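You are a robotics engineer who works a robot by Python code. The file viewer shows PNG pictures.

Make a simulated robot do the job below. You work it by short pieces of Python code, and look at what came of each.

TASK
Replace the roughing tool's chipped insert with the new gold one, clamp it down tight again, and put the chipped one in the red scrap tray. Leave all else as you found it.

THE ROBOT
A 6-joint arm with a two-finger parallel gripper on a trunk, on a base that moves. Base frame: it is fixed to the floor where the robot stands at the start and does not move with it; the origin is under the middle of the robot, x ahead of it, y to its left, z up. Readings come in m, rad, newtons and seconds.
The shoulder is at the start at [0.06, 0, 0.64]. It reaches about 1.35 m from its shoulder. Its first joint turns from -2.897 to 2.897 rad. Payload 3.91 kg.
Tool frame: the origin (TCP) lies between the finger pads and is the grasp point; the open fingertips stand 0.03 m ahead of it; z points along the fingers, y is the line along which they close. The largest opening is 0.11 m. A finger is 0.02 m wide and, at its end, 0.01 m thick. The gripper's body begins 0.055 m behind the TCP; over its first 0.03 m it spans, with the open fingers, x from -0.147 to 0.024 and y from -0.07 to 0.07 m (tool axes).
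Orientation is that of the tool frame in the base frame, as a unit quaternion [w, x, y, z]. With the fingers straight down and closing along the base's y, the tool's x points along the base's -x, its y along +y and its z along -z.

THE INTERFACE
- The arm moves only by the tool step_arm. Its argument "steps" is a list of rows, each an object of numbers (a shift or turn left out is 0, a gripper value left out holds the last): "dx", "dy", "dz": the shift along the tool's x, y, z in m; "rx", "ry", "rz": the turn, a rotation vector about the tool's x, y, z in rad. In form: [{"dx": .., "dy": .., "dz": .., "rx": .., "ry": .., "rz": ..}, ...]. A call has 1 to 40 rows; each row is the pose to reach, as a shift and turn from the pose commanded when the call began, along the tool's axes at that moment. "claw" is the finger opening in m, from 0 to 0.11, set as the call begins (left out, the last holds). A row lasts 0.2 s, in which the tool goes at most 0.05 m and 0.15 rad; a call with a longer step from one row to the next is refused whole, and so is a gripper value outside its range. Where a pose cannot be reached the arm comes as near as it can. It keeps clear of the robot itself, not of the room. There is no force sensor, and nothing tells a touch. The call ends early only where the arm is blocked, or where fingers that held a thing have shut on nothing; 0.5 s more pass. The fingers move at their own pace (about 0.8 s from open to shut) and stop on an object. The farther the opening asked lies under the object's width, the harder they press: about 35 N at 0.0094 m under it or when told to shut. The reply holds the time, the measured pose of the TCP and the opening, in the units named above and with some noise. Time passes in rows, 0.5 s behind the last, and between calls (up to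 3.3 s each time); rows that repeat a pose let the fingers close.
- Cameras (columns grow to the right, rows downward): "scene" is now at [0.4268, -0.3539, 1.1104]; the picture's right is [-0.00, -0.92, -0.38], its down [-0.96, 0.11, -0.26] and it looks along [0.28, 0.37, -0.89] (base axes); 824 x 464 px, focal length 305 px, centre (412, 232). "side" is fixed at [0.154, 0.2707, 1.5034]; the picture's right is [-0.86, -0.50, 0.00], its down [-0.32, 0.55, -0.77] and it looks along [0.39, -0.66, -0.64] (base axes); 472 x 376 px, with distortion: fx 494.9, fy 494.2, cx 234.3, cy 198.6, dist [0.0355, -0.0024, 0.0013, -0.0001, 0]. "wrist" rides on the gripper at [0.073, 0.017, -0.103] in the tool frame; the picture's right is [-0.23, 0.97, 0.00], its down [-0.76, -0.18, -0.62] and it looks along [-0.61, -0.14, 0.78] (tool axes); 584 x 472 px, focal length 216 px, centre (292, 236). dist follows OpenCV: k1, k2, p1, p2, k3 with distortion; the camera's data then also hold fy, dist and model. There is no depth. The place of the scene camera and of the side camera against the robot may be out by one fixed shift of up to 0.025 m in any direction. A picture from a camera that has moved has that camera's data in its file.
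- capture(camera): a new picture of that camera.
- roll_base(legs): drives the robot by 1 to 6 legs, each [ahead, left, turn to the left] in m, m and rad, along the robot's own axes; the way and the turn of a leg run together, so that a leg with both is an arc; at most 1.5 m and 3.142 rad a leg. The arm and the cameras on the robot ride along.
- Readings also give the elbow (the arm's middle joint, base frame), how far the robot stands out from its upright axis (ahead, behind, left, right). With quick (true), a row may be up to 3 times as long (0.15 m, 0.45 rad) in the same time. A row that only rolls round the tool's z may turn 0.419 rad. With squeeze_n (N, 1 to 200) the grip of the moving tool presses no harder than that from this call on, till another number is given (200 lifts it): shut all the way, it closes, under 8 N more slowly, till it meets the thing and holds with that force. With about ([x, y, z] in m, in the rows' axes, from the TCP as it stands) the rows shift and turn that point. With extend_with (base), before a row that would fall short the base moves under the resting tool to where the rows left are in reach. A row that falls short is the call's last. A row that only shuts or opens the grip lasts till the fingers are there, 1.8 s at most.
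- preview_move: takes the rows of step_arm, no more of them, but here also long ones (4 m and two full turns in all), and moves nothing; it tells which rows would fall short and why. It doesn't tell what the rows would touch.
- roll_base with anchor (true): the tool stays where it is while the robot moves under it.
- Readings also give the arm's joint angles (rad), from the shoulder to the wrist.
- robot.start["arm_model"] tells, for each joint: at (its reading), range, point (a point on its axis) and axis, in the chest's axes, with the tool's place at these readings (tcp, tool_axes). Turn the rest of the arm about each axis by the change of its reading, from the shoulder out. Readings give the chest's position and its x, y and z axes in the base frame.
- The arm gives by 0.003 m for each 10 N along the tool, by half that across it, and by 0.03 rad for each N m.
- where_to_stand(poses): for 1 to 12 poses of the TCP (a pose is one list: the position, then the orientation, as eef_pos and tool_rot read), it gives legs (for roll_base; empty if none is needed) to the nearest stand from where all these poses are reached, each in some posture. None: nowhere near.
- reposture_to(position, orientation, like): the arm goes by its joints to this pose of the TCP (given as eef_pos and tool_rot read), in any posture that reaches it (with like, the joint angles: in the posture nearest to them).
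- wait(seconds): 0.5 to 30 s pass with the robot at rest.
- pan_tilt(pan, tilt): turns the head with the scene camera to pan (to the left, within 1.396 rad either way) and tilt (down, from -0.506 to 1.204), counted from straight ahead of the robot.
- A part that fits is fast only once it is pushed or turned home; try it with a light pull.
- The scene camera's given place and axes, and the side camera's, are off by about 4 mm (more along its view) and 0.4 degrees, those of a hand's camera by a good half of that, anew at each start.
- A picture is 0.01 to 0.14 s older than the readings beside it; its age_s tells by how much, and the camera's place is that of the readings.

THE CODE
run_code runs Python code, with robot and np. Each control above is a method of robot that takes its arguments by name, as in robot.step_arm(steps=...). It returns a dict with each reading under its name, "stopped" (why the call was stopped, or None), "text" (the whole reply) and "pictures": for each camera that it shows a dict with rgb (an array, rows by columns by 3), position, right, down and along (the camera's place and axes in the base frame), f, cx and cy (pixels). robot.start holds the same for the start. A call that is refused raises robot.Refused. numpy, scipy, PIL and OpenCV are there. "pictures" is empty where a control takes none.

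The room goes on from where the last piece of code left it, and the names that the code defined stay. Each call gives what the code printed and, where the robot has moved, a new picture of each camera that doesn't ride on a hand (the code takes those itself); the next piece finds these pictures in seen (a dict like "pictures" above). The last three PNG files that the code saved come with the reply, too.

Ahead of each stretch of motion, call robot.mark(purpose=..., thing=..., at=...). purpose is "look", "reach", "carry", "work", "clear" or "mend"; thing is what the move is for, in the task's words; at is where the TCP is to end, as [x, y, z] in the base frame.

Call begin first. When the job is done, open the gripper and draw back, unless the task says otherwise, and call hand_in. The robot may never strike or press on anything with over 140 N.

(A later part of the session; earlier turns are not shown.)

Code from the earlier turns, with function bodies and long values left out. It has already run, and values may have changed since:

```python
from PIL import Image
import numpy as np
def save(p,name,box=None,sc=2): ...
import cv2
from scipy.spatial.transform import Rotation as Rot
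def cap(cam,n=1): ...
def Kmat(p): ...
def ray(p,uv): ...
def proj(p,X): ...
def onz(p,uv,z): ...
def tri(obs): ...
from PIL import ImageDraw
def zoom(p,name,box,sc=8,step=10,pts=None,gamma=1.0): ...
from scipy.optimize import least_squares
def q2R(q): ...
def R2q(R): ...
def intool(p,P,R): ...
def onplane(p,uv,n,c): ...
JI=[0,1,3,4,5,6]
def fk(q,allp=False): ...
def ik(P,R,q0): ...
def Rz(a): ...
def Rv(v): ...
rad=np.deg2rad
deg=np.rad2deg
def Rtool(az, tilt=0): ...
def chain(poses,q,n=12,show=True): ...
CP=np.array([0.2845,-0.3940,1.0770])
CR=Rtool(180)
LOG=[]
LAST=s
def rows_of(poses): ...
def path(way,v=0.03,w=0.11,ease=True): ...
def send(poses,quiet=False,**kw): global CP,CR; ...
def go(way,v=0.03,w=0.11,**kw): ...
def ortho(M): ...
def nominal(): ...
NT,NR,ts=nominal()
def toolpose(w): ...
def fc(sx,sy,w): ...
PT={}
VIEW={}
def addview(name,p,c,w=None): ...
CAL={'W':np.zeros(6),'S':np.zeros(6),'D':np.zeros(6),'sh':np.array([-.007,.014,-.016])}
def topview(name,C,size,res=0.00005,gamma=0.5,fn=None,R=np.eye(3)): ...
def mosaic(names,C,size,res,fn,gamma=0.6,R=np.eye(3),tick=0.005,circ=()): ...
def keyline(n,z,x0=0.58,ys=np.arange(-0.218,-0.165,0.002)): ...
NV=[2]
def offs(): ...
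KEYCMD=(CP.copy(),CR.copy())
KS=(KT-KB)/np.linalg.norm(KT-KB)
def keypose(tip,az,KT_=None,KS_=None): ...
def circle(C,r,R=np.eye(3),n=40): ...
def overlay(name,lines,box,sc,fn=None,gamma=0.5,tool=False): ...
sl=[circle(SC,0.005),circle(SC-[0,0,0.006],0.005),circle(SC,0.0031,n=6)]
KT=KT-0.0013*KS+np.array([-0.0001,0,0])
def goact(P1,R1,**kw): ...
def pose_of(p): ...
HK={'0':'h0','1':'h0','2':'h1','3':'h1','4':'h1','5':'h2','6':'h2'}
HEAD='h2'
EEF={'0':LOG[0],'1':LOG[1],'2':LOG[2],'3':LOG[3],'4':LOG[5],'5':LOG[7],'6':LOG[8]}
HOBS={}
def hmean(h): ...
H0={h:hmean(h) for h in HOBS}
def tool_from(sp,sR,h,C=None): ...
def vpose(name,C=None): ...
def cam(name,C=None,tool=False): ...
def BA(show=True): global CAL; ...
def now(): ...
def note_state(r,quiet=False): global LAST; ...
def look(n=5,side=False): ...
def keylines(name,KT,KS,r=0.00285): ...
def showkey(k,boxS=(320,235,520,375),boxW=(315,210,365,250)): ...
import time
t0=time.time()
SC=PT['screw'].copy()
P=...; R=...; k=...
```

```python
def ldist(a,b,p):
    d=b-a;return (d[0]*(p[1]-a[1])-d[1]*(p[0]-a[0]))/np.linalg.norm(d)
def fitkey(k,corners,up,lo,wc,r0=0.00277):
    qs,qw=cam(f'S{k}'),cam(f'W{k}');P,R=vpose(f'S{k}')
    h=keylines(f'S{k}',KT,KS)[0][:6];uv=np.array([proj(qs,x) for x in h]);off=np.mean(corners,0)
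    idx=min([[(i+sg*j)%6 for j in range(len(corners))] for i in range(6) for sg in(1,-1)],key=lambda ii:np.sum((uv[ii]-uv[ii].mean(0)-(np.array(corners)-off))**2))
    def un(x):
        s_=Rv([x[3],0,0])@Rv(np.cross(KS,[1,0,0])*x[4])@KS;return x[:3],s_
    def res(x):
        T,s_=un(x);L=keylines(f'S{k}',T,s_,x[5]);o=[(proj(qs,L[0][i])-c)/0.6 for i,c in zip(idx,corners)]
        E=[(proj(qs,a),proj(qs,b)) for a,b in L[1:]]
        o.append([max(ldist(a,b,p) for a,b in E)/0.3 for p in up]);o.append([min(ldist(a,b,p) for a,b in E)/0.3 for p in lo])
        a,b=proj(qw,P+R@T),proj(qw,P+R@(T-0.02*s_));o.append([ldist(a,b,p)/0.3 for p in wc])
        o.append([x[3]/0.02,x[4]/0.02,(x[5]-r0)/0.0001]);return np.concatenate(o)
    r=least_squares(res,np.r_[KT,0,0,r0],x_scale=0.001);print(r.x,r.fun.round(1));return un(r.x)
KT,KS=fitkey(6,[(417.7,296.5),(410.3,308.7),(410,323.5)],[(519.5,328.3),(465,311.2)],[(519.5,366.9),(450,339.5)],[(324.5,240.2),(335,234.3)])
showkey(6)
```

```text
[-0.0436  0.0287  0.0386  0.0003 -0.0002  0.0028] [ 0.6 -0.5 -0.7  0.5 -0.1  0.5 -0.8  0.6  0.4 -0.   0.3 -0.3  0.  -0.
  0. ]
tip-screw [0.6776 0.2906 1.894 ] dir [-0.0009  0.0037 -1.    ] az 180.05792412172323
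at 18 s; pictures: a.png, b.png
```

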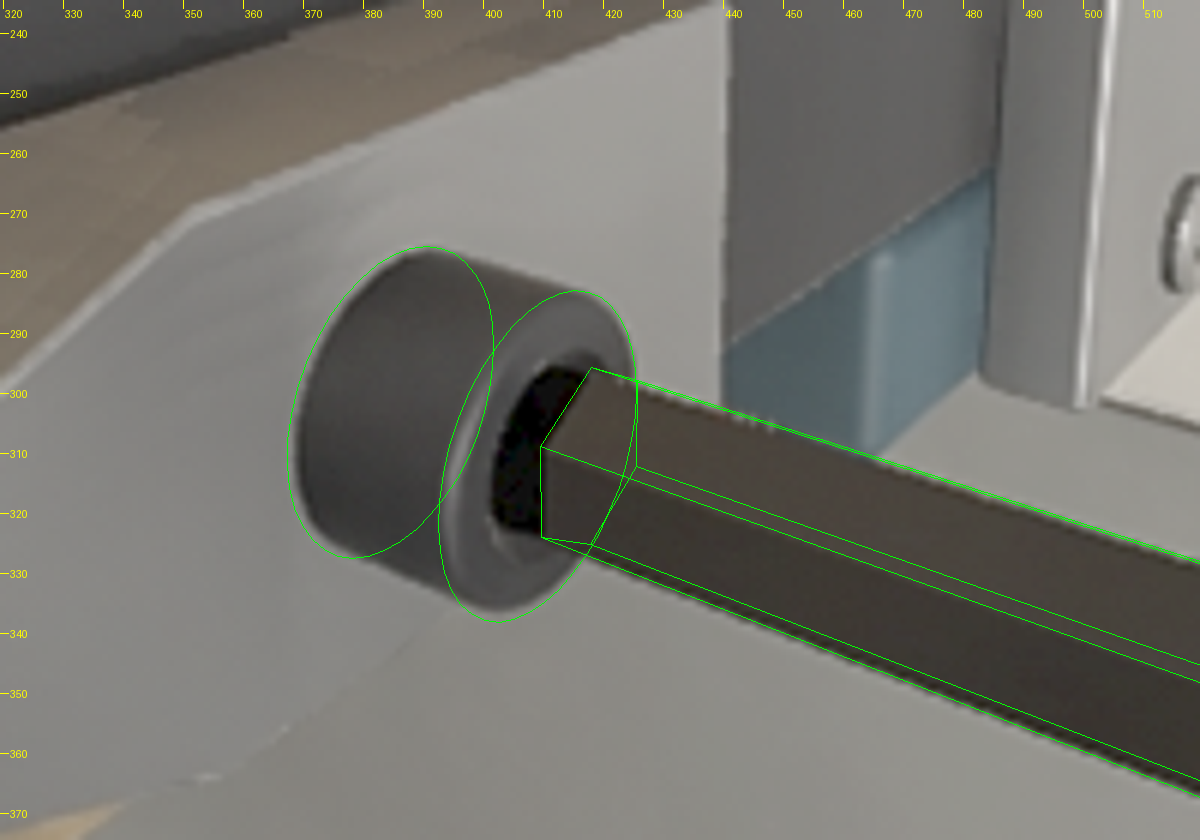

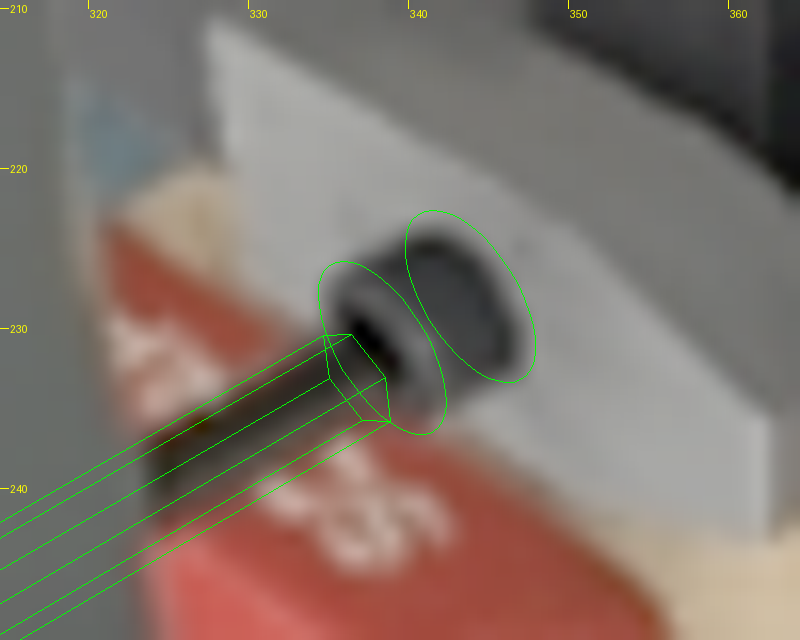

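```python
def hexview(names,C,ang,fn='a.png',r=0.003,size=0.013):
    ims=[]
    for n in names:
        res=size/650;I=Image.fromarray(topview(n,C,size,res,0.45));d=ImageDraw.Draw(I);N=I.width
        d.line([(N/2+r/res*np.cos(rad(ang+60*i)),N/2-r/res*np.sin(rad(ang+60*i))) for i in range(7)],fill=(0,255,0))
        d.ellipse([N/2-.005/res,N/2-.005/res,N/2+.005/res,N/2+.005/res],outline=(0,255,0));ims.append(np.array(I))
    Image.fromarray(np.hstack(ims)).save(fn)
hexview(['S5','S2'],SC-[0,0,0.0003],0)
```

```text
at 18 s; pictures: a.png
```

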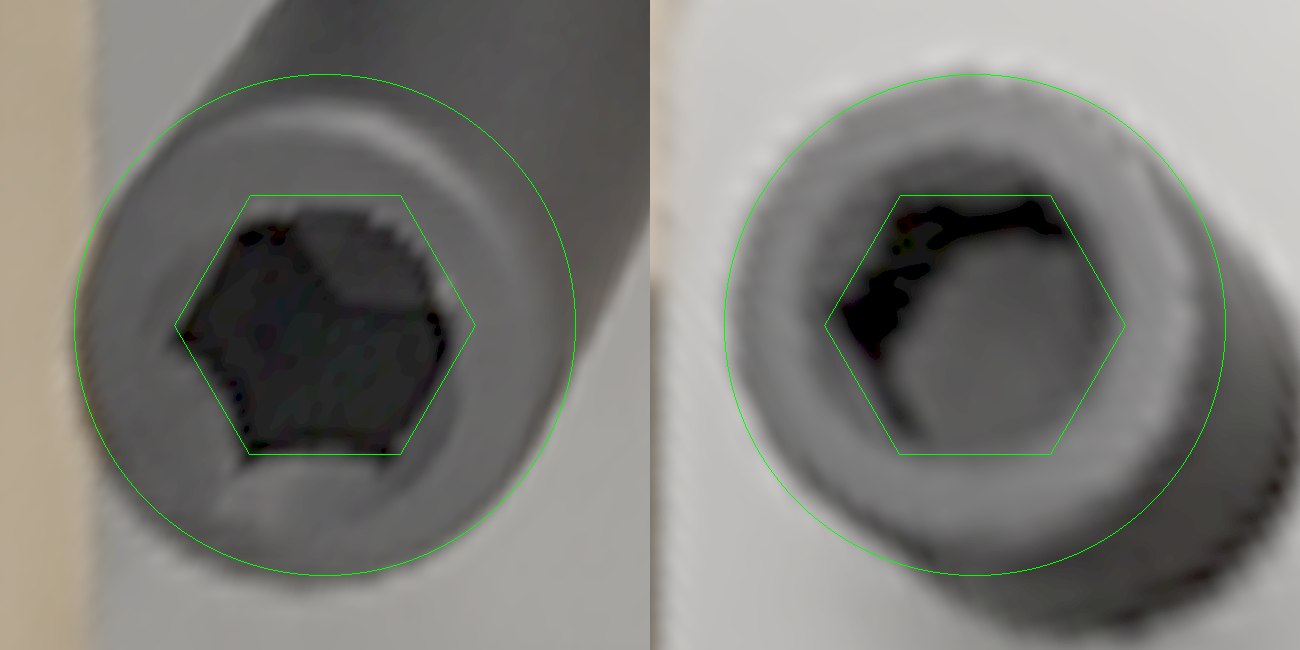

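```python
r=go([(CP+[-0.0007,-0.0003,-0.0008],CR),(CP+[-0.0007,-0.0003,-0.0062],CR)],v=0.002)
k=look();showkey(k)
```

```text
t 18.7 stopped None P [ 0.3769 -0.1915  0.9774] err mm [-0.56  1.81  3.12] (eef [-0.4  0.6  3.3] ) rot mrad [-2.4 -3.6 -1.2] w 0.0041 q [ 0.044 -0.463  2.32  -1.075  1.386  0.232] head [0.094, 0.251]
view 7
tip-screw [ 0.1419  0.2906 -3.258 ] dir [ 0.0046  0.0022 -1.    ] az 180.12217910203145
at 19 s; pictures: scene, side, a.png, b.png
```

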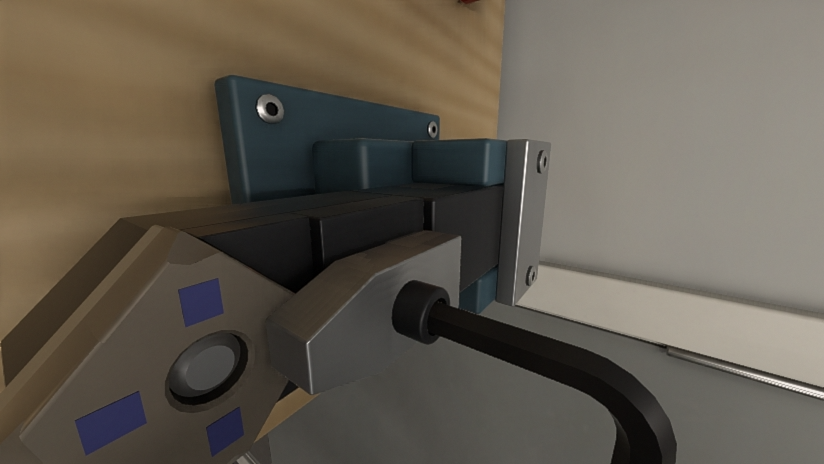

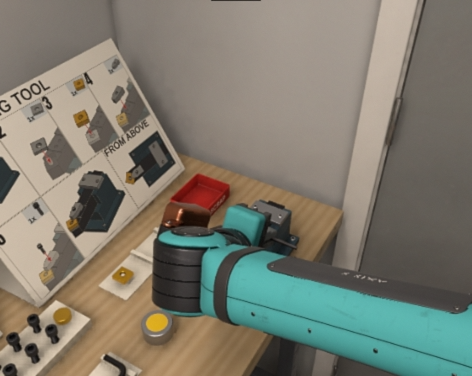

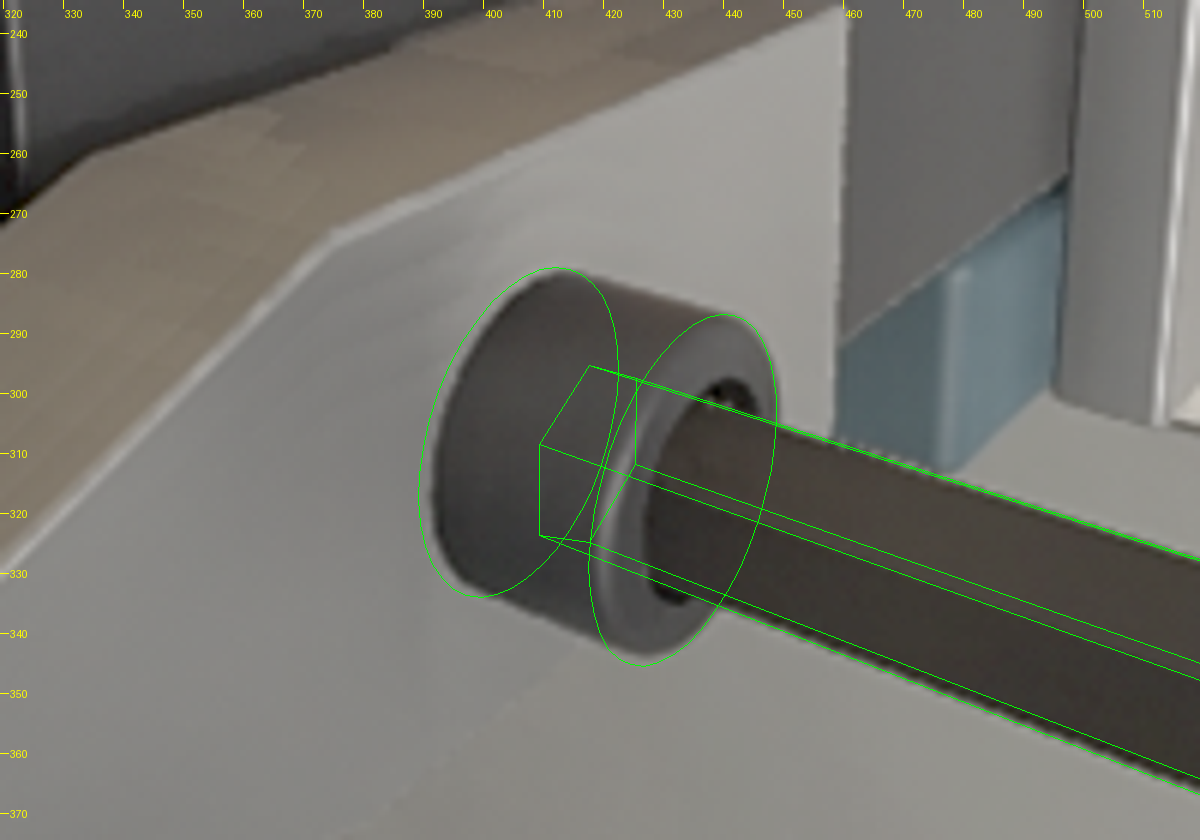

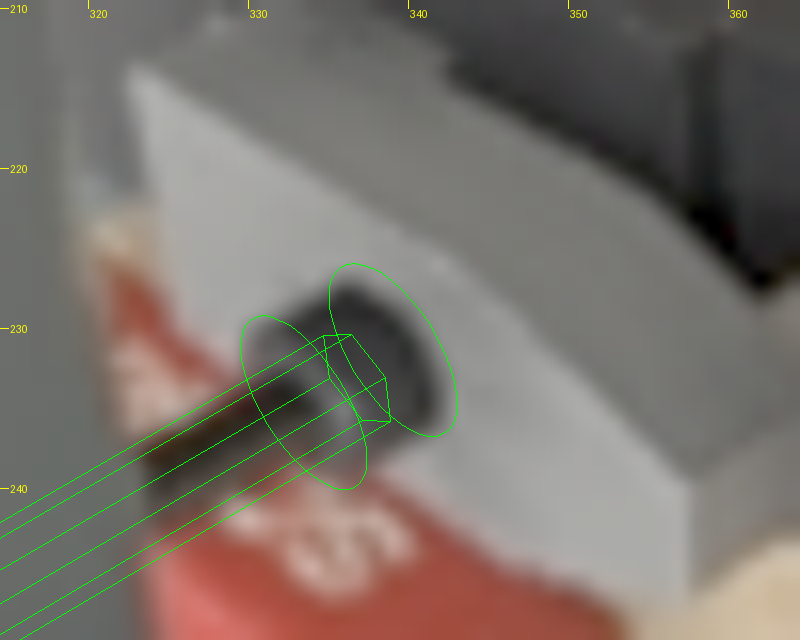

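```python
def arc(C,ang,step=4,dz=0,dxy=(0,0)):
    n=int(np.ceil(abs(ang)/step));C=np.array(C)
    return [(C+Rz(rad(ang*t))@(CP-C)+np.array([dxy[0],dxy[1],dz])*t,Rz(rad(ang*t))@CR) for t in np.linspace(0,1,n+1)[1:]]
KC=CP+CR@KT+[-0.0001,-0.0001,0]
ps=arc(KC,25,3)
robot.mark(purpose='work',thing='clamp screw',at=arc(KC,75)[-1][0].tolist())
r=send(ps)
k=look();showkey(k,(300,150,700,450),(250,110,380,260))
```

```text
t 21.0 stopped None P [ 0.3727 -0.2115  0.9769] err mm [-0.81  2.05  2.65] (eef [-0.7  1.1  2.9] ) rot mrad [-6.8 -9.6 -5.6] w 0.0041 q [ 0.209 -0.611  2.4   -1.084  0.902 -0.122] head [0.094, 0.251]
view 8
tip-screw [ 0.1377  0.1601 -3.4691] dir [ 0.0087 -0.0022 -1.    ] az 204.87119178741133
at 21 s; pictures: scene, side, a.png, b.png
```

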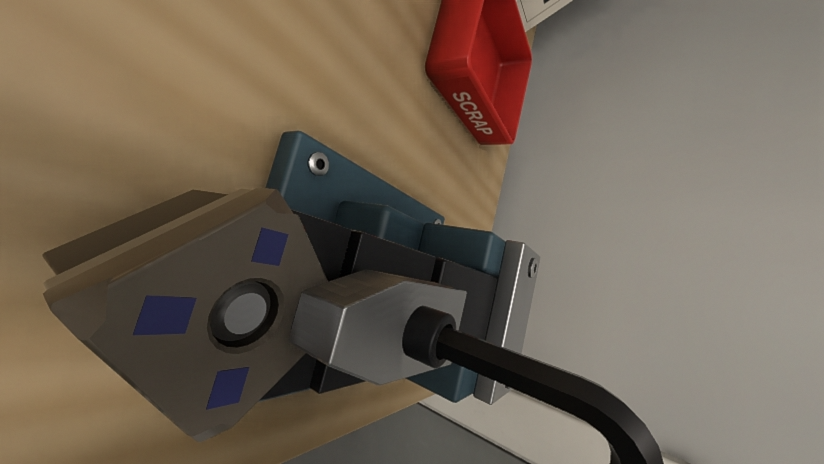

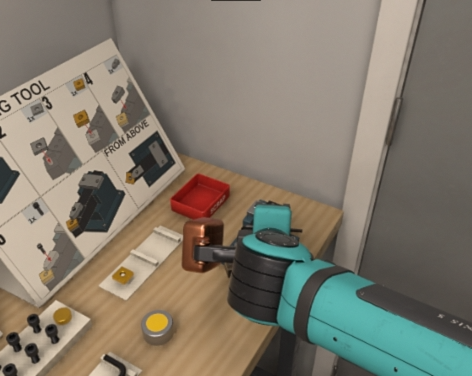

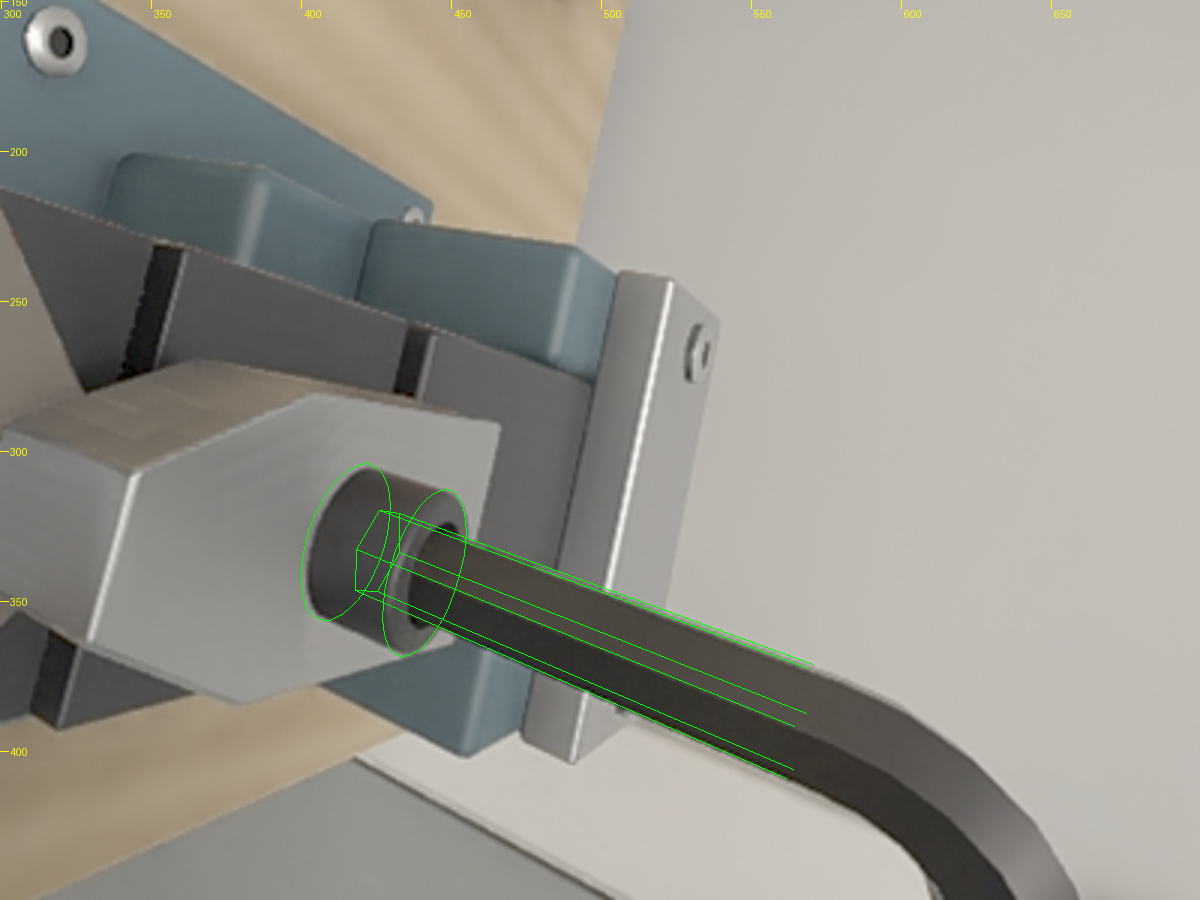

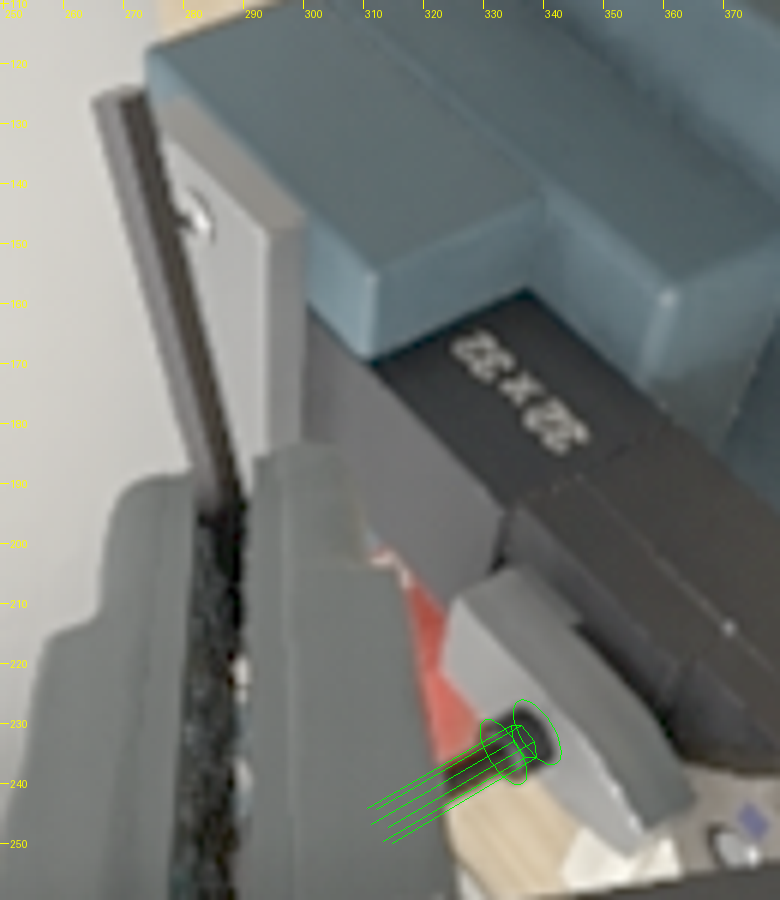

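```python
ps=arc(KC,50,3.5,dz=0.0002)
print(robot.preview_move(steps=rows_of(ps))['text'])
r=send(ps)
k=look();showkey(k,(300,164,700,464),(250,110,380,260))
robot.mark(purpose='clear',thing='hex key',at=(CP+[0,0,0.014]).tolist())
r=go([(CP+[0,0,0.014],CR)],v=0.005)
k=look();hexview([f'S{k}'],SC-[0,0,0.0003],15,'c.png')
```

```text
every row is in reach
t 24.4 stopped None P [ 0.3902 -0.2475  0.9773] err mm [-1.25  1.97  2.83] (eef [-1.1  2.4  4.2] ) rot mrad [ 5.1 -3.3 -6.3] w 0.0041 q [ 0.908 -0.579  2.382  1.011  0.665 -2.82 ] head [0.094, 0.251]
view 9
tip-screw [-0.4716  0.673  -3.2587] dir [-0.0009  0.0073 -1.    ] az 254.8327626889521
t 26.2 stopped None P [ 0.3907 -0.2481  0.9895] err mm [-0.77  1.38  1.01] (eef [-0.2  0.6  1.3] ) rot mrad [ 0.8  2.8 -4.3] w 0.0041 q [ 0.906 -0.581  2.358  0.976  0.679 -2.786] head [0.094, 0.251]
view 10
at 26 s; pictures: scene, side, a.png, b.png, c.png
```

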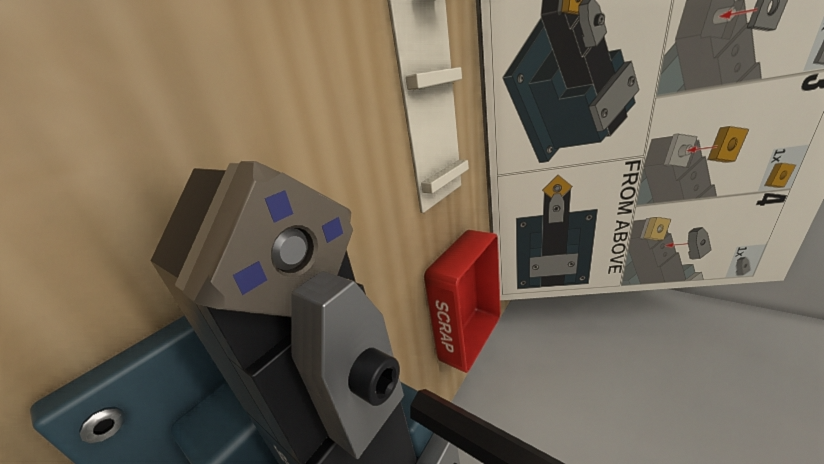

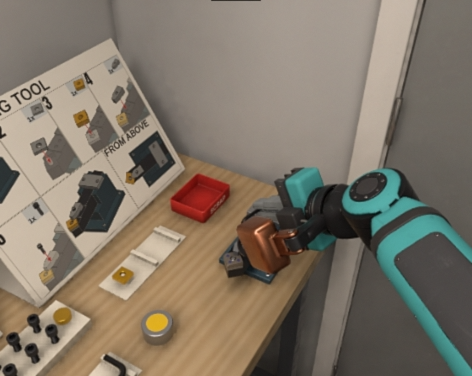

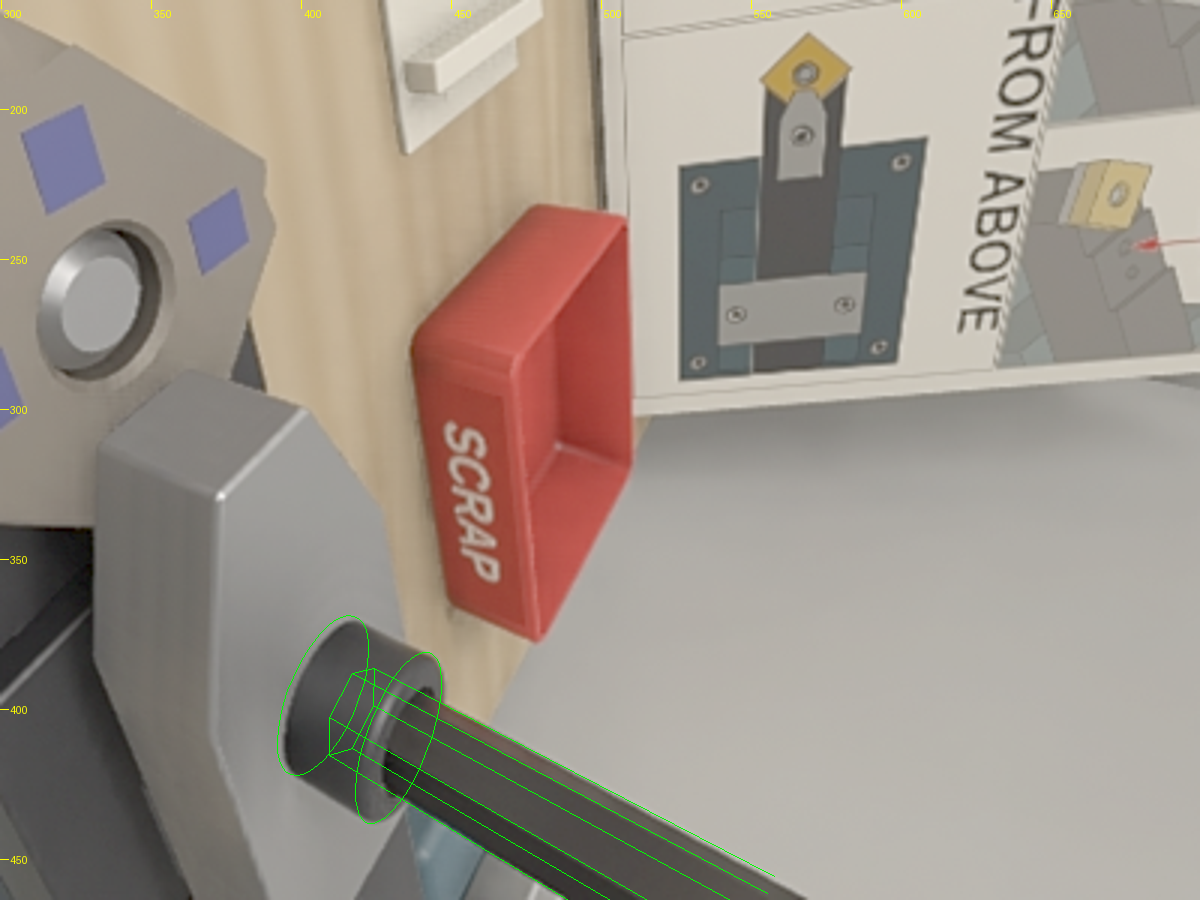

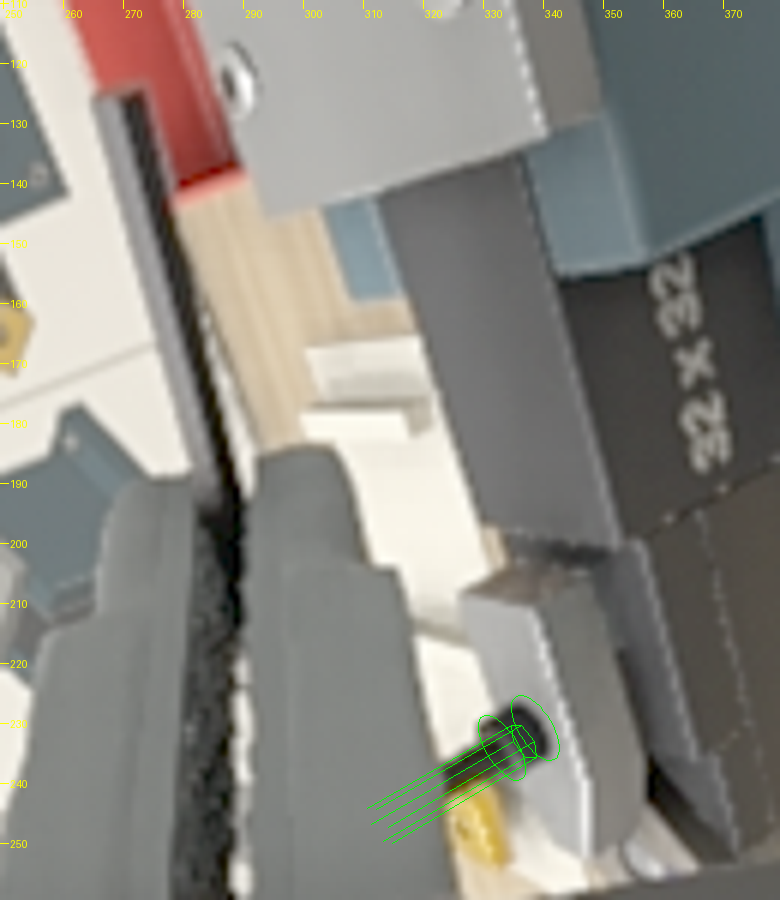

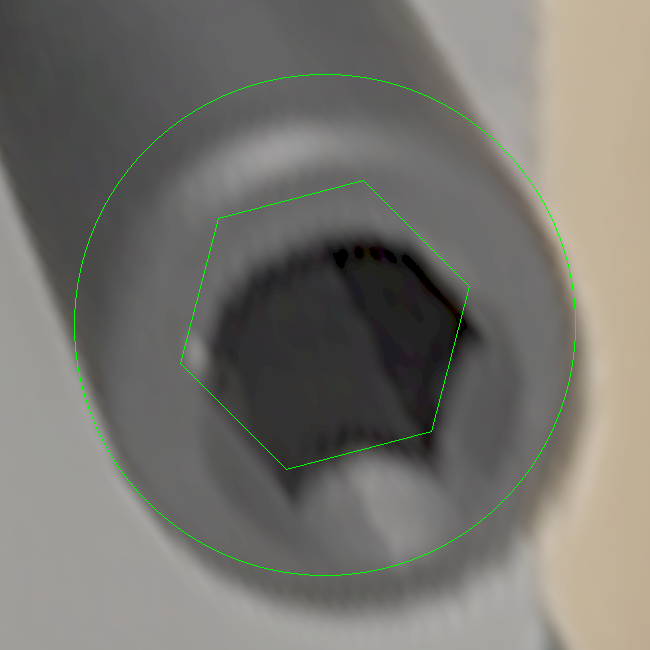

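```python
def gp(G,az,tilt):
    R=Rtool(az,tilt);return (np.array(G)-0.0228*R[:,2],R)
G0=CP+0.0228*CR[:,2];print(G0)
way=[gp((0.425,-0.245,0.995),230,45),gp((0.47,-0.225,0.995),185,22),gp((0.53,-0.205,0.965),135,0),gp((0.572,-0.197,0.91),102,-12),(KEYCMD[0]+[0,0,0.012],KEYCMD[1])]
_=chain(way,LOG[-1]['q'])
ps=path(way,v=0.03,w=0.113);print(len(ps))
ps+=[(KEYCMD[0]+[0,0,z],KEYCMD[1]) for z in(0.006,0.002,0.0)]
print(robot.preview_move(steps=rows_of(ps))['text'])
robot.mark(purpose='carry',thing='hex key',at=KEYCMD[0].tolist())
r=send(ps)
k=look();save(VIEW[f'W{k}']['p'],'b.png',box=(150,0,450,280),sc=4)
print(vpose('S4')[0])
```

```text
[ 0.4105 -0.2545  0.977 ]
[ 0.4126 -0.2346  1.0111] z [ 0.5417 -0.4545 -0.7071] q [ 0.53 -0.55  2.23 -0.19  0.69 -1.3 ] True wrist [ 0.3  -0.14  1.16]
[ 0.4693 -0.2165  1.0161] z [ 0.0326 -0.3732 -0.9272] q [ 0.33 -0.29  1.97 -0.36  1.31 -0.35] True wrist [ 0.46 -0.14  1.21]
[ 0.53   -0.205   0.9878] z [ 0.  0. -1.] q [ 0.41 -0.14  1.87  0.    1.41  0.38] True wrist [ 0.53 -0.2   1.19]
[ 0.5674 -0.198   0.9323] z [ 0.2034  0.0432 -0.9781] q [ 0.42 -0.13  1.97  0.13  1.13  0.9 ] True wrist [ 0.53 -0.21  1.13]
[ 0.5739 -0.1969  0.8971] z [ 0.2297  0.03   -0.9728] q [ 0.41 -0.12  2.03  0.14  1.03  0.96] True wrist [ 0.53 -0.2   1.1 ]
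36
every row is in reach
t 34.5 stopped None P [ 0.5743 -0.1971  0.8866] err mm [ 0.41 -0.13  1.49] (eef [ 0.3 -1.2  0.3] ) rot mrad [ 3.  -2.8 -4. ] w 0.0041 q [ 0.412 -0.117  2.042  0.145  1.016  0.955] head [0.094, 0.251]
view 11
[ 0.5734 -0.1958  0.8865]
at 34 s; pictures: scene, side, b.png
```

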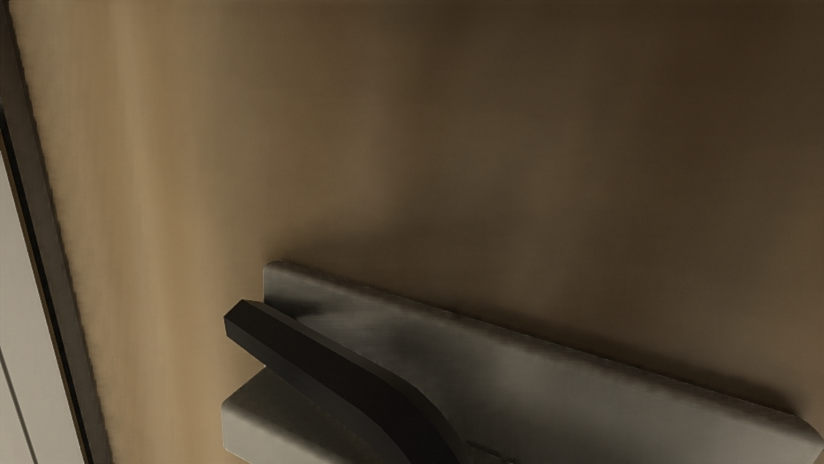

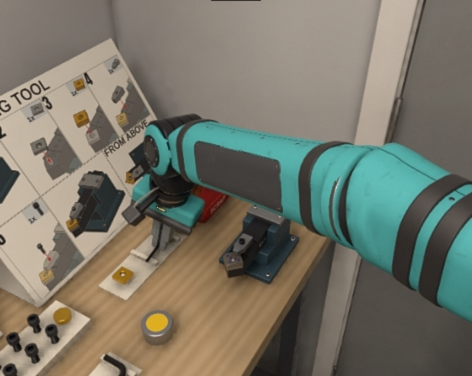

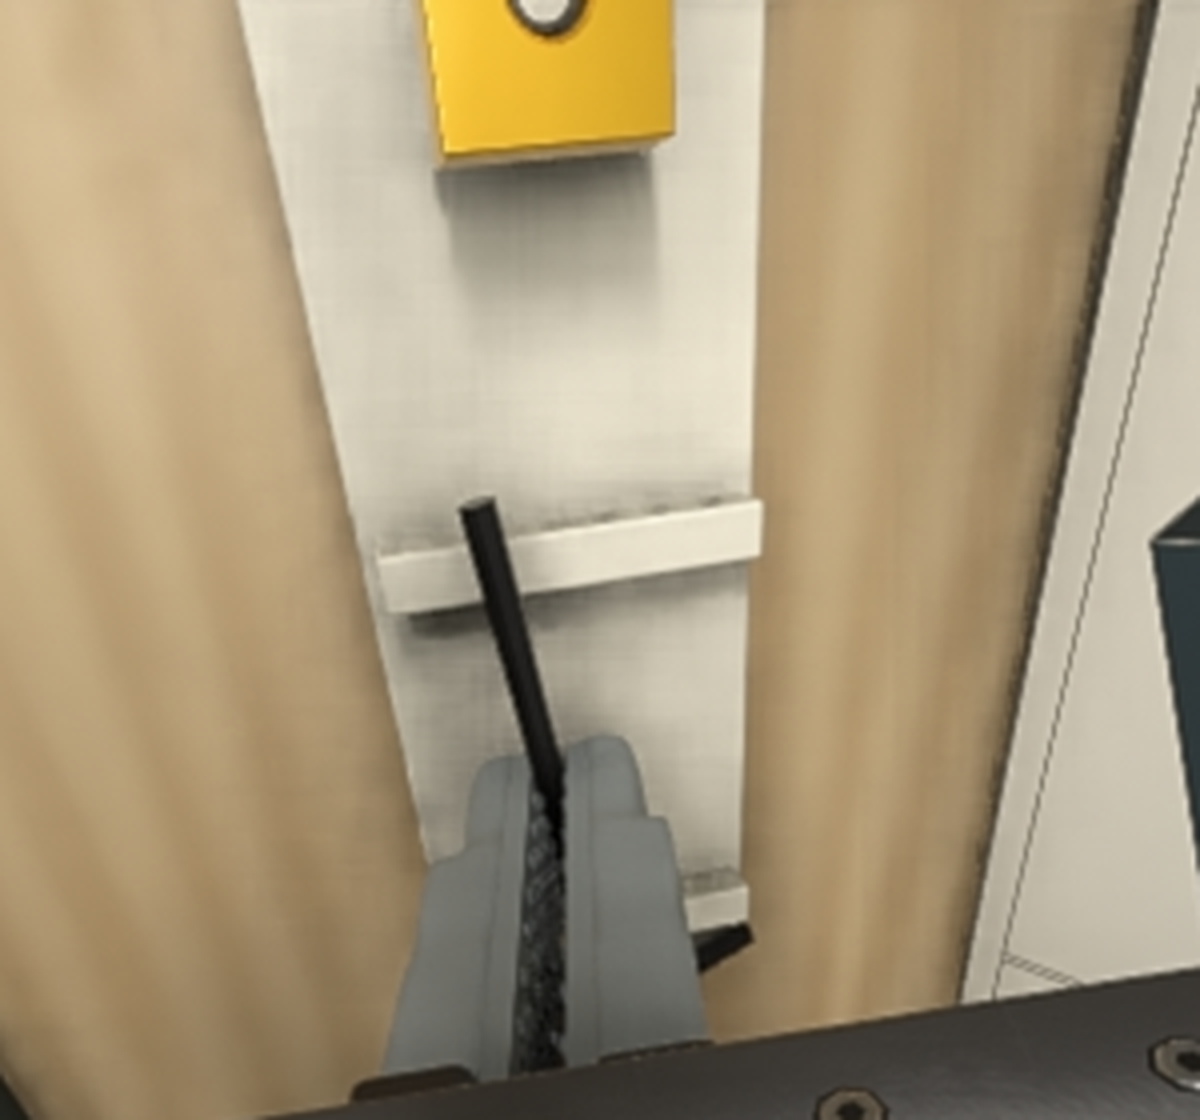

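```python
robot.mark(purpose='clear',thing='hex key',at=(CP-0.03*CR[:,2]).tolist())
r=send([(CP,CR)],claw=0.015)
KEYPUT=now()
OFF=np.array([-0.0003,0.001,0.0015])
robot.mark(purpose='reach',thing='clamp screw',at=(SC+[0,0,0.0255]).tolist())
way=[(CP-0.03*CR[:,2],CR),((0.53,-0.203,0.975),Rtool(60,-5)),((0.44,-0.21,0.992),Rtool(0)),(SC+[0,0,0.036]-OFF,Rtool(-15))]
r=go(way,claw=0.018)
robot.mark(purpose='look',thing='clamp screw',at=CP.tolist())
r=robot.pan_tilt(pan=0.094,tilt=0.53);HEAD='h3';note_state(r)
k=look()
sl=[circle(SC,0.005),circle(SC-[0,0,0.0058],0.005)]
overlay(f'S{k}',sl,(0,0,824,464),2,'a.png',gamma=0.7);overlay(f'W{k}',sl,(220,100,370,260),7,'b.png',gamma=0.7)
```

```text
t 35.0 stopped None P [ 0.5745 -0.1968  0.8863] err mm [0.68 0.18 1.16] (eef [ 0.6 -0.8  0.1] ) rot mrad [ 3.5 -0.9 -3.9] w 0.015 q [ 0.412 -0.115  2.042  0.143  1.016  0.956] head [0.094, 0.251]
t 40.9 stopped None P [ 0.4207 -0.2126  0.9717] err mm [-0.18 -0.78  0.45] (eef [0.1 0.4 1.2] ) rot mrad [ 0.7 -1.5  0.3] w 0.0183 q [ 0.534 -0.3    2.032  0.002  1.408  2.869] head [0.094, 0.251]
t 42.1 stopped None P [ 0.4197 -0.2112  0.9732] err mm [-1.15  0.63  1.96] (eef [-1.1  1.6  1.9] ) rot mrad [ 0.  -0.6  0.4] w 0.0183 q [ 0.532 -0.3    2.03   0.002  1.41   2.871] head [0.094, 0.529]
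view 12
at 42 s; pictures: scene, side, a.png, b.png
```

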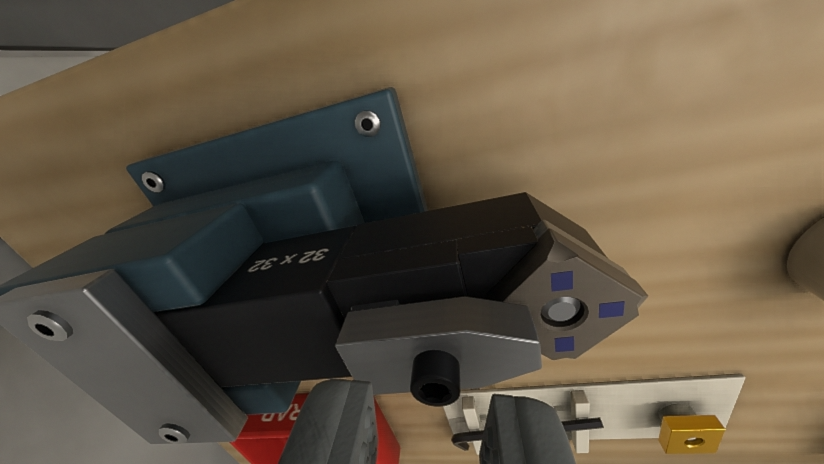

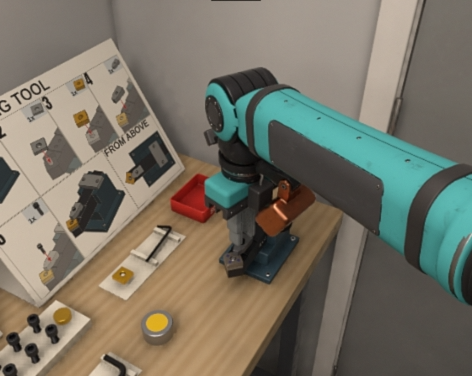

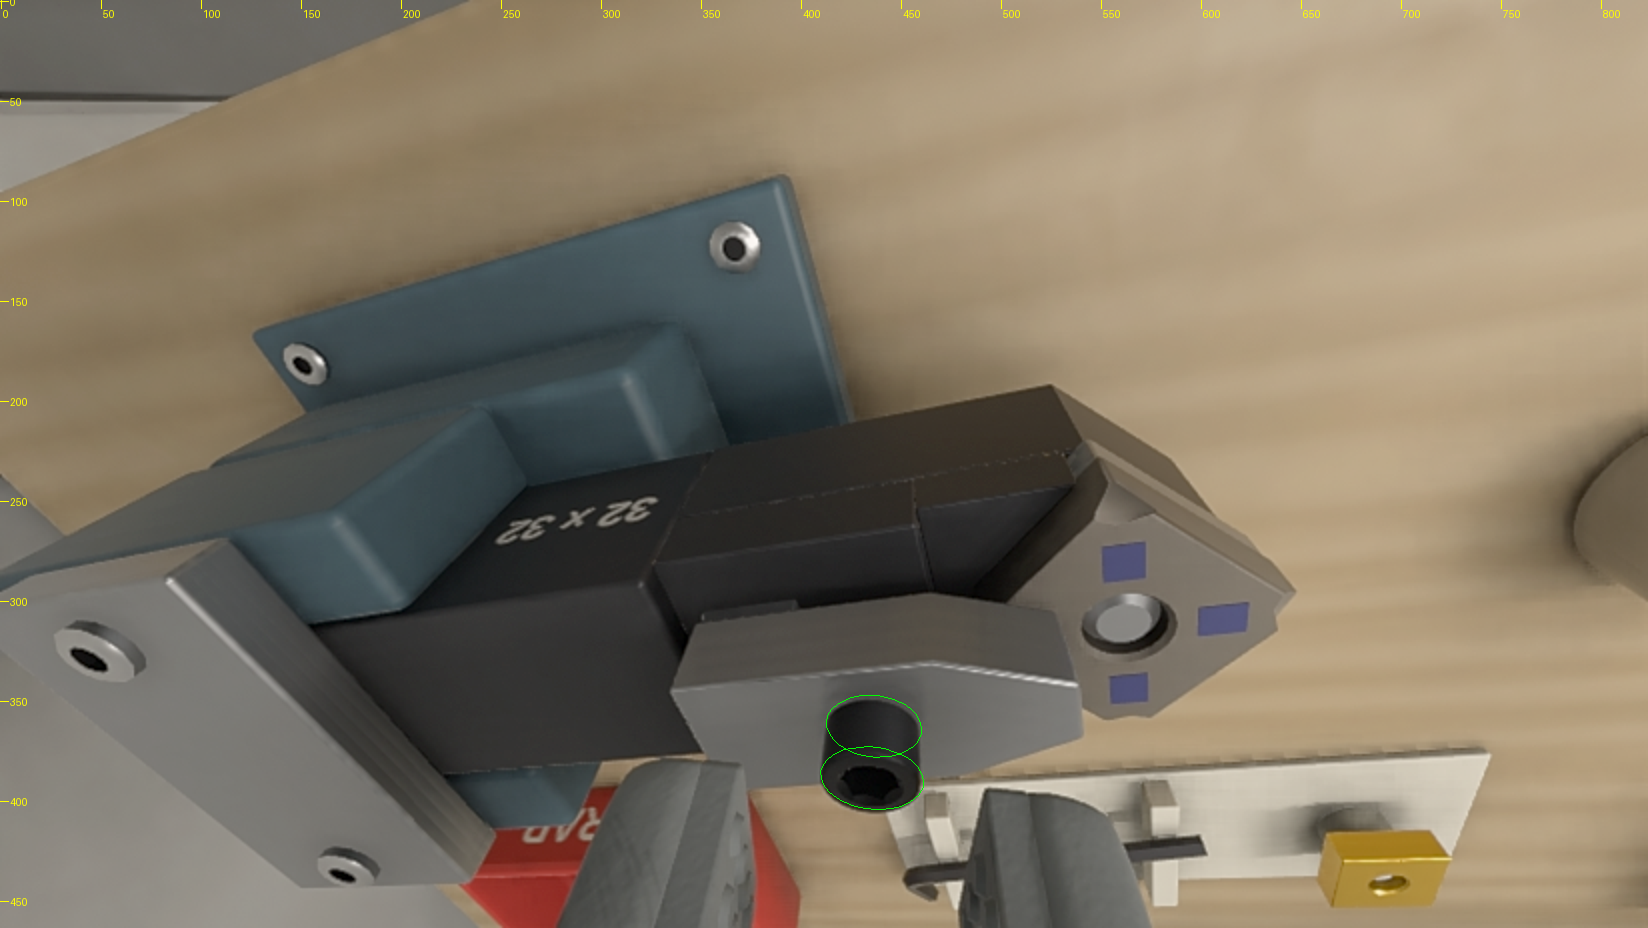

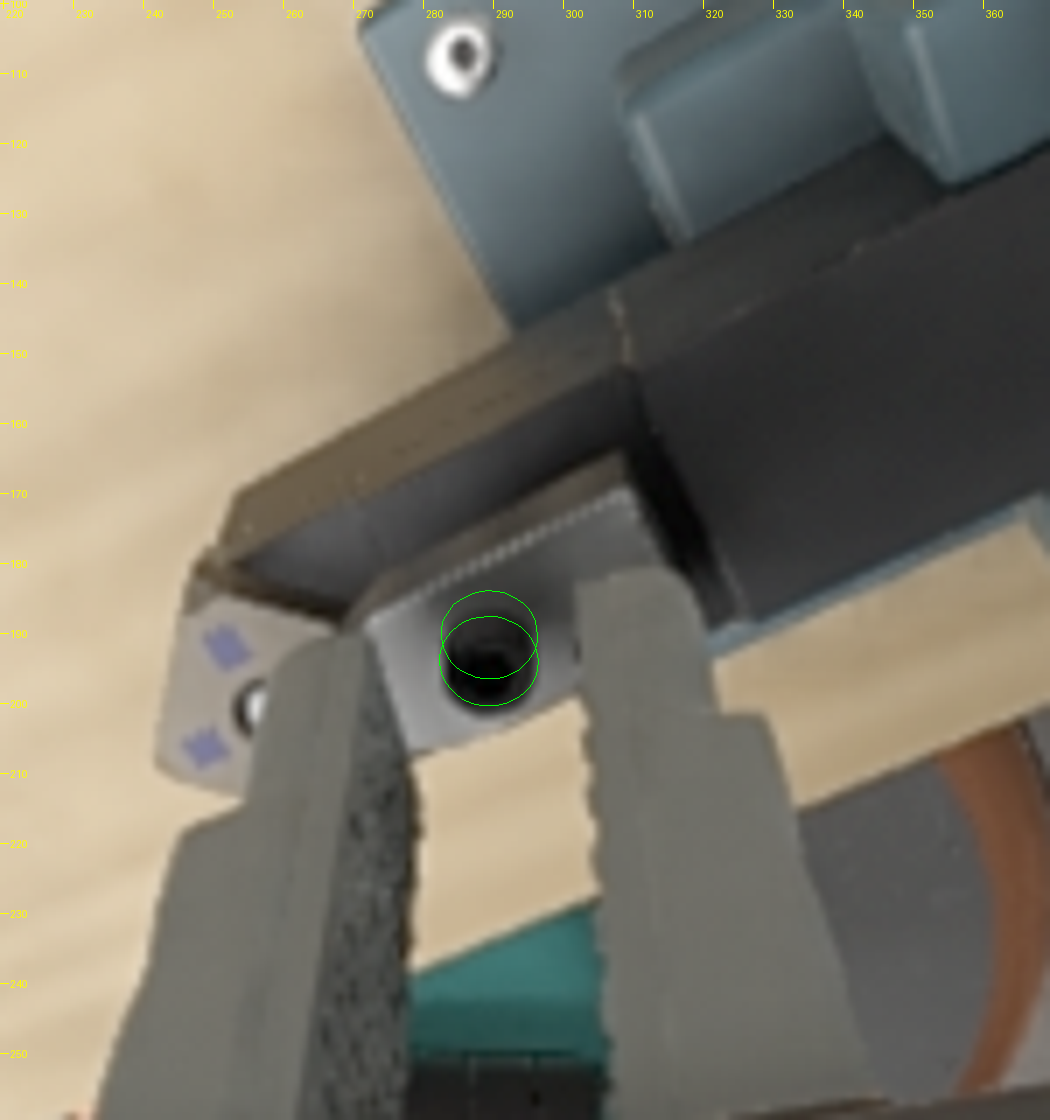

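```python
def auto_spots(n,keys=('pt','pf','pn')):
    for k in keys:
        im=topview(n,PT[k],0.009,0.00005,1.0).astype(float);b=(im[...,2]-im[...,0])/(im.sum(2)+30)
        c=np.median(b[75:105,75:105]);bg=np.percentile(b,25)
        if c-bg<0.08: continue
        m=(b>(c+bg)/2).astype(np.uint8);_,lab=cv2.connectedComponents(m);m=lab==lab[90,90];ar=m.sum()*0.0025
        if not 11<ar<22: print('skip',n,k,ar);continue
        yy,xx=np.nonzero(m);X=PT[k]+np.array([xx.mean()-89.5,-(yy.mean()-89.5),0])*0.00005
        VIEW[n]['obs'][k]=tuple(proj(cam(n),X))
for n in('S0','S2','S5','S6','S8','S10','S12','W2','W5','W6'): auto_spots(n)
VIEW['S12']['obs'].update(bnl=(366.7,123.7),tpn=(43.7,329.7),tpf=(171.2,437.2),crn=(335.2,344.7),non=(539.2,342.2),nof=(541.7,367.7),ins=(694.2,441.7),mat_c=(745.2,377.2))
VIEW['W12']['obs'].update(bfl=(285.6,107.1),pf=(251.8,191.9),pt=(248.8,206.5),crf=(309.2,169.1))
VIEW['S12']['tobs']=[(fc(-1,1,.0183),(369.7,381.2),1.5),(fc(-1,-1,.0183),(492.7,394.2),1.5)]
VIEW['W12']['tobs']=[(fc(1,1,.0183),(301.6,182.4),0.7),(fc(1,-1,.0183),(271.6,189.5),0.7)]
BA();SC=PT['screw'].copy()
P,R=now();print((P+R@[0,0,0.03]-SC)*1e3,(P-CP)*1e3)
```

```text
W [ 2.   1.8  2.4  4.7 -1.   0.1] +- [0.3 0.4 0.4 1.5 1.3 1.3]
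S [ 1.6 -1.1  8.2  0.1 -9.5 -1.6] +- [0.1 0.1 0.1 0.5 0.6 0.8]
D [-4.2 -1.1  2.6 -0.7  3.4  0.7] +- [3.5 2.8 2.6 3.5 4.2 2.4]
sh [-9.3 12.6 -9.8] +- [0.3 0.4 0.4]
h0 [-0.  -0.1  0.1  0.3  0.1  0.3] +- [0.4 0.4 0.4 1.  1.  1. ]
h1 [ 0.4 -0.3 -0.  -0.1  0.2 -0.2] +- [0.4 0.3 0.4 0.8 0.8 0.8]
h2 [-0.3 -0.1 -0.1 -0.5 -0.2 -0.2] +- [0.2 0.3 0.2 0.5 0.5 0.5]
fing [-0.2  0.8  0. ] +- [0.2 0.1 0.2]
h3 [ 0.8  0.2  0.6 -0.   0.1  0. ] +- [0.5 0.4 0.4 1.4 1.4 1.4]
{'bfl': [0.4614, -0.2287, 0.8635], 'bfr': [0.4613, -0.3266, 0.8633], 'bnl': [0.3794, -0.2286, 0.8631], 'crf': [0.4293, -0.2306, 0.931], 'crn': [0.4116, -0.2304, 0.9311], 'five': [0.5789, -0.1932, 0.8669], 'gold': [0.6054, 0.0097, 0.8768], 'ins': [0.5854, -0.103, 0.8692], 'keyend': [0.5713, -0.1467, 0.8642], 'mat_b': [0.6148, -0.0732, 0.8529], 'mat_c': [0.5559, -0.073, 0.852], 'mat_d': [0.5556, -0.2423, 0.852], 'mat_e': [0.6154, -0.2421, 0.8511], 'nof': [0.4245, -0.19, 0.9309], 'non': [0.4168, -0.1898, 0.931], 'pf': [0.43, -0.1827, 0.9213], 'pin': [0.4204, -0.1826, 0.9202], 'pn': [0.411, -0.1827, 0.9213], 'pt': [0.4205, -0.1732, 0.9213], 'r1fm': [0.6136, -0.161, 0.8605], 'r1fp': [0.6135, -0.1538, 0.8604], 'r1nm': [0.5579, -0.1614, 0.8606], 'r1np': [0.5579, -0.154, 0.8607], 'r2fp': [0.6129, -0.2199, 0.8609], 'r2nm': [0.5578, -0.2275, 0.86], 'r2np': [0.5577, -0.22, 0.8601], 'screw': [0.4205, -0.2106, 0.9367], 'tip': [0.6174, -0.2329, 0.854], 'tpf': [0.4445, -0.3001, 0.9311], 'tpn': [0.3965, -0.3002, 0.9312], 'yel': [0.4748, -0.05, 0.8747]}
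rms 0.6245064109787775 {('W0', 2): [1.3, 0.7], ('W0', 3): [0.1, 1.2], ('D0', 'tpn'): [1.0, -0.6], ('S2', 'gold'): [-0.1, 1.1], ('S2', 0): [-4.1, -0.8], ('S2', 2): [2.9, -1.8], ('S2', 3): [0.7, 1.9], ('S3', 'r2nm'): [0.2, 1.2], ('S12', 'nof'): [-1.3, 0.3]}
[ 0.033  -0.9495  5.8895] [-0.3727  0.2528  1.3938]
at 42 s; pictures: none, as the robot has not moved
```

```python
def roll(ang,dz=0,step=0.40,**kw):
    # ang: deg, anticlockwise seen from above; dz: a small rise made first
    global CP,CR
    a=-rad(ang);n=int(np.ceil(abs(a)/step))+1
    t=np.cumsum([0.5]+[1]*(n-2)+[0.5]) if n>1 else np.array([1.]);t=t/t[-1]
    rows=([dict(dz=-dz)] if dz else [])+[dict(dz=-dz,rz=float(a*x)) for x in t]
    r=robot.step_arm(steps=rows,**kw)
    CP=CP-dz*CR[:,2];CR=CR@Rv([0,0,a])
    if r['stopped']: print('STOPPED',r['text'])
    note_state(r);return r
robot.mark(purpose='reach',thing='clamp screw',at=(SC+[0,0,0.025]).tolist())
r=go([(CP+[0,0.001,-0.0108],CR)],v=0.005)
r=send([(CP,CR)],claw=0.0)
k=look();sl=[circle(SC,0.005),circle(SC-[0,0,0.0058],0.005)]
overlay(f'S{k}',sl,(300,330,600,464),4,'a.png',gamma=0.6)
robot.mark(purpose='work',thing='clamp screw',at=CP.tolist())
r=roll(330,dz=0.0005)
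k=look();overlay(f'S{k}',sl,(300,330,600,464),4,'b.png',gamma=0.6)
overlay(f'W{k}',sl,(240,140,340,240),9,'c.png',gamma=0.6)
```

```text
t 43.1 stopped None P [ 0.42   -0.2094  0.9628] err mm [-0.88  1.47  2.38] (eef [-0.5  2.1  1.8] ) rot mrad [-0.1 -0.5  0.6] w 0.0183 q [ 0.527 -0.302  2.049  0.002  1.393  2.875] head [0.094, 0.529]
t 43.6 stopped None P [ 0.4196 -0.2105  0.9627] err mm [-1.19  0.35  2.35] (eef [-0.5 -0.5  2.4] ) rot mrad [-0.4  0.2  0.4] w 0.0088 q [ 0.529 -0.3    2.049  0.     1.393  2.873] head [0.094, 0.529]
view 13
t 47.5 stopped None P [ 0.4198 -0.2099  0.9635] err mm [-1.02  0.88  2.63] (eef [-1.2  1.3  1.1] ) rot mrad [ 0.9  0.  -1. ] w 0.0087 q [ 0.529 -0.3    2.047  0.002  1.395 -2.885] head [0.094, 0.529]
view 14
at 48 s; pictures: scene, side, a.png, b.png, c.png
```

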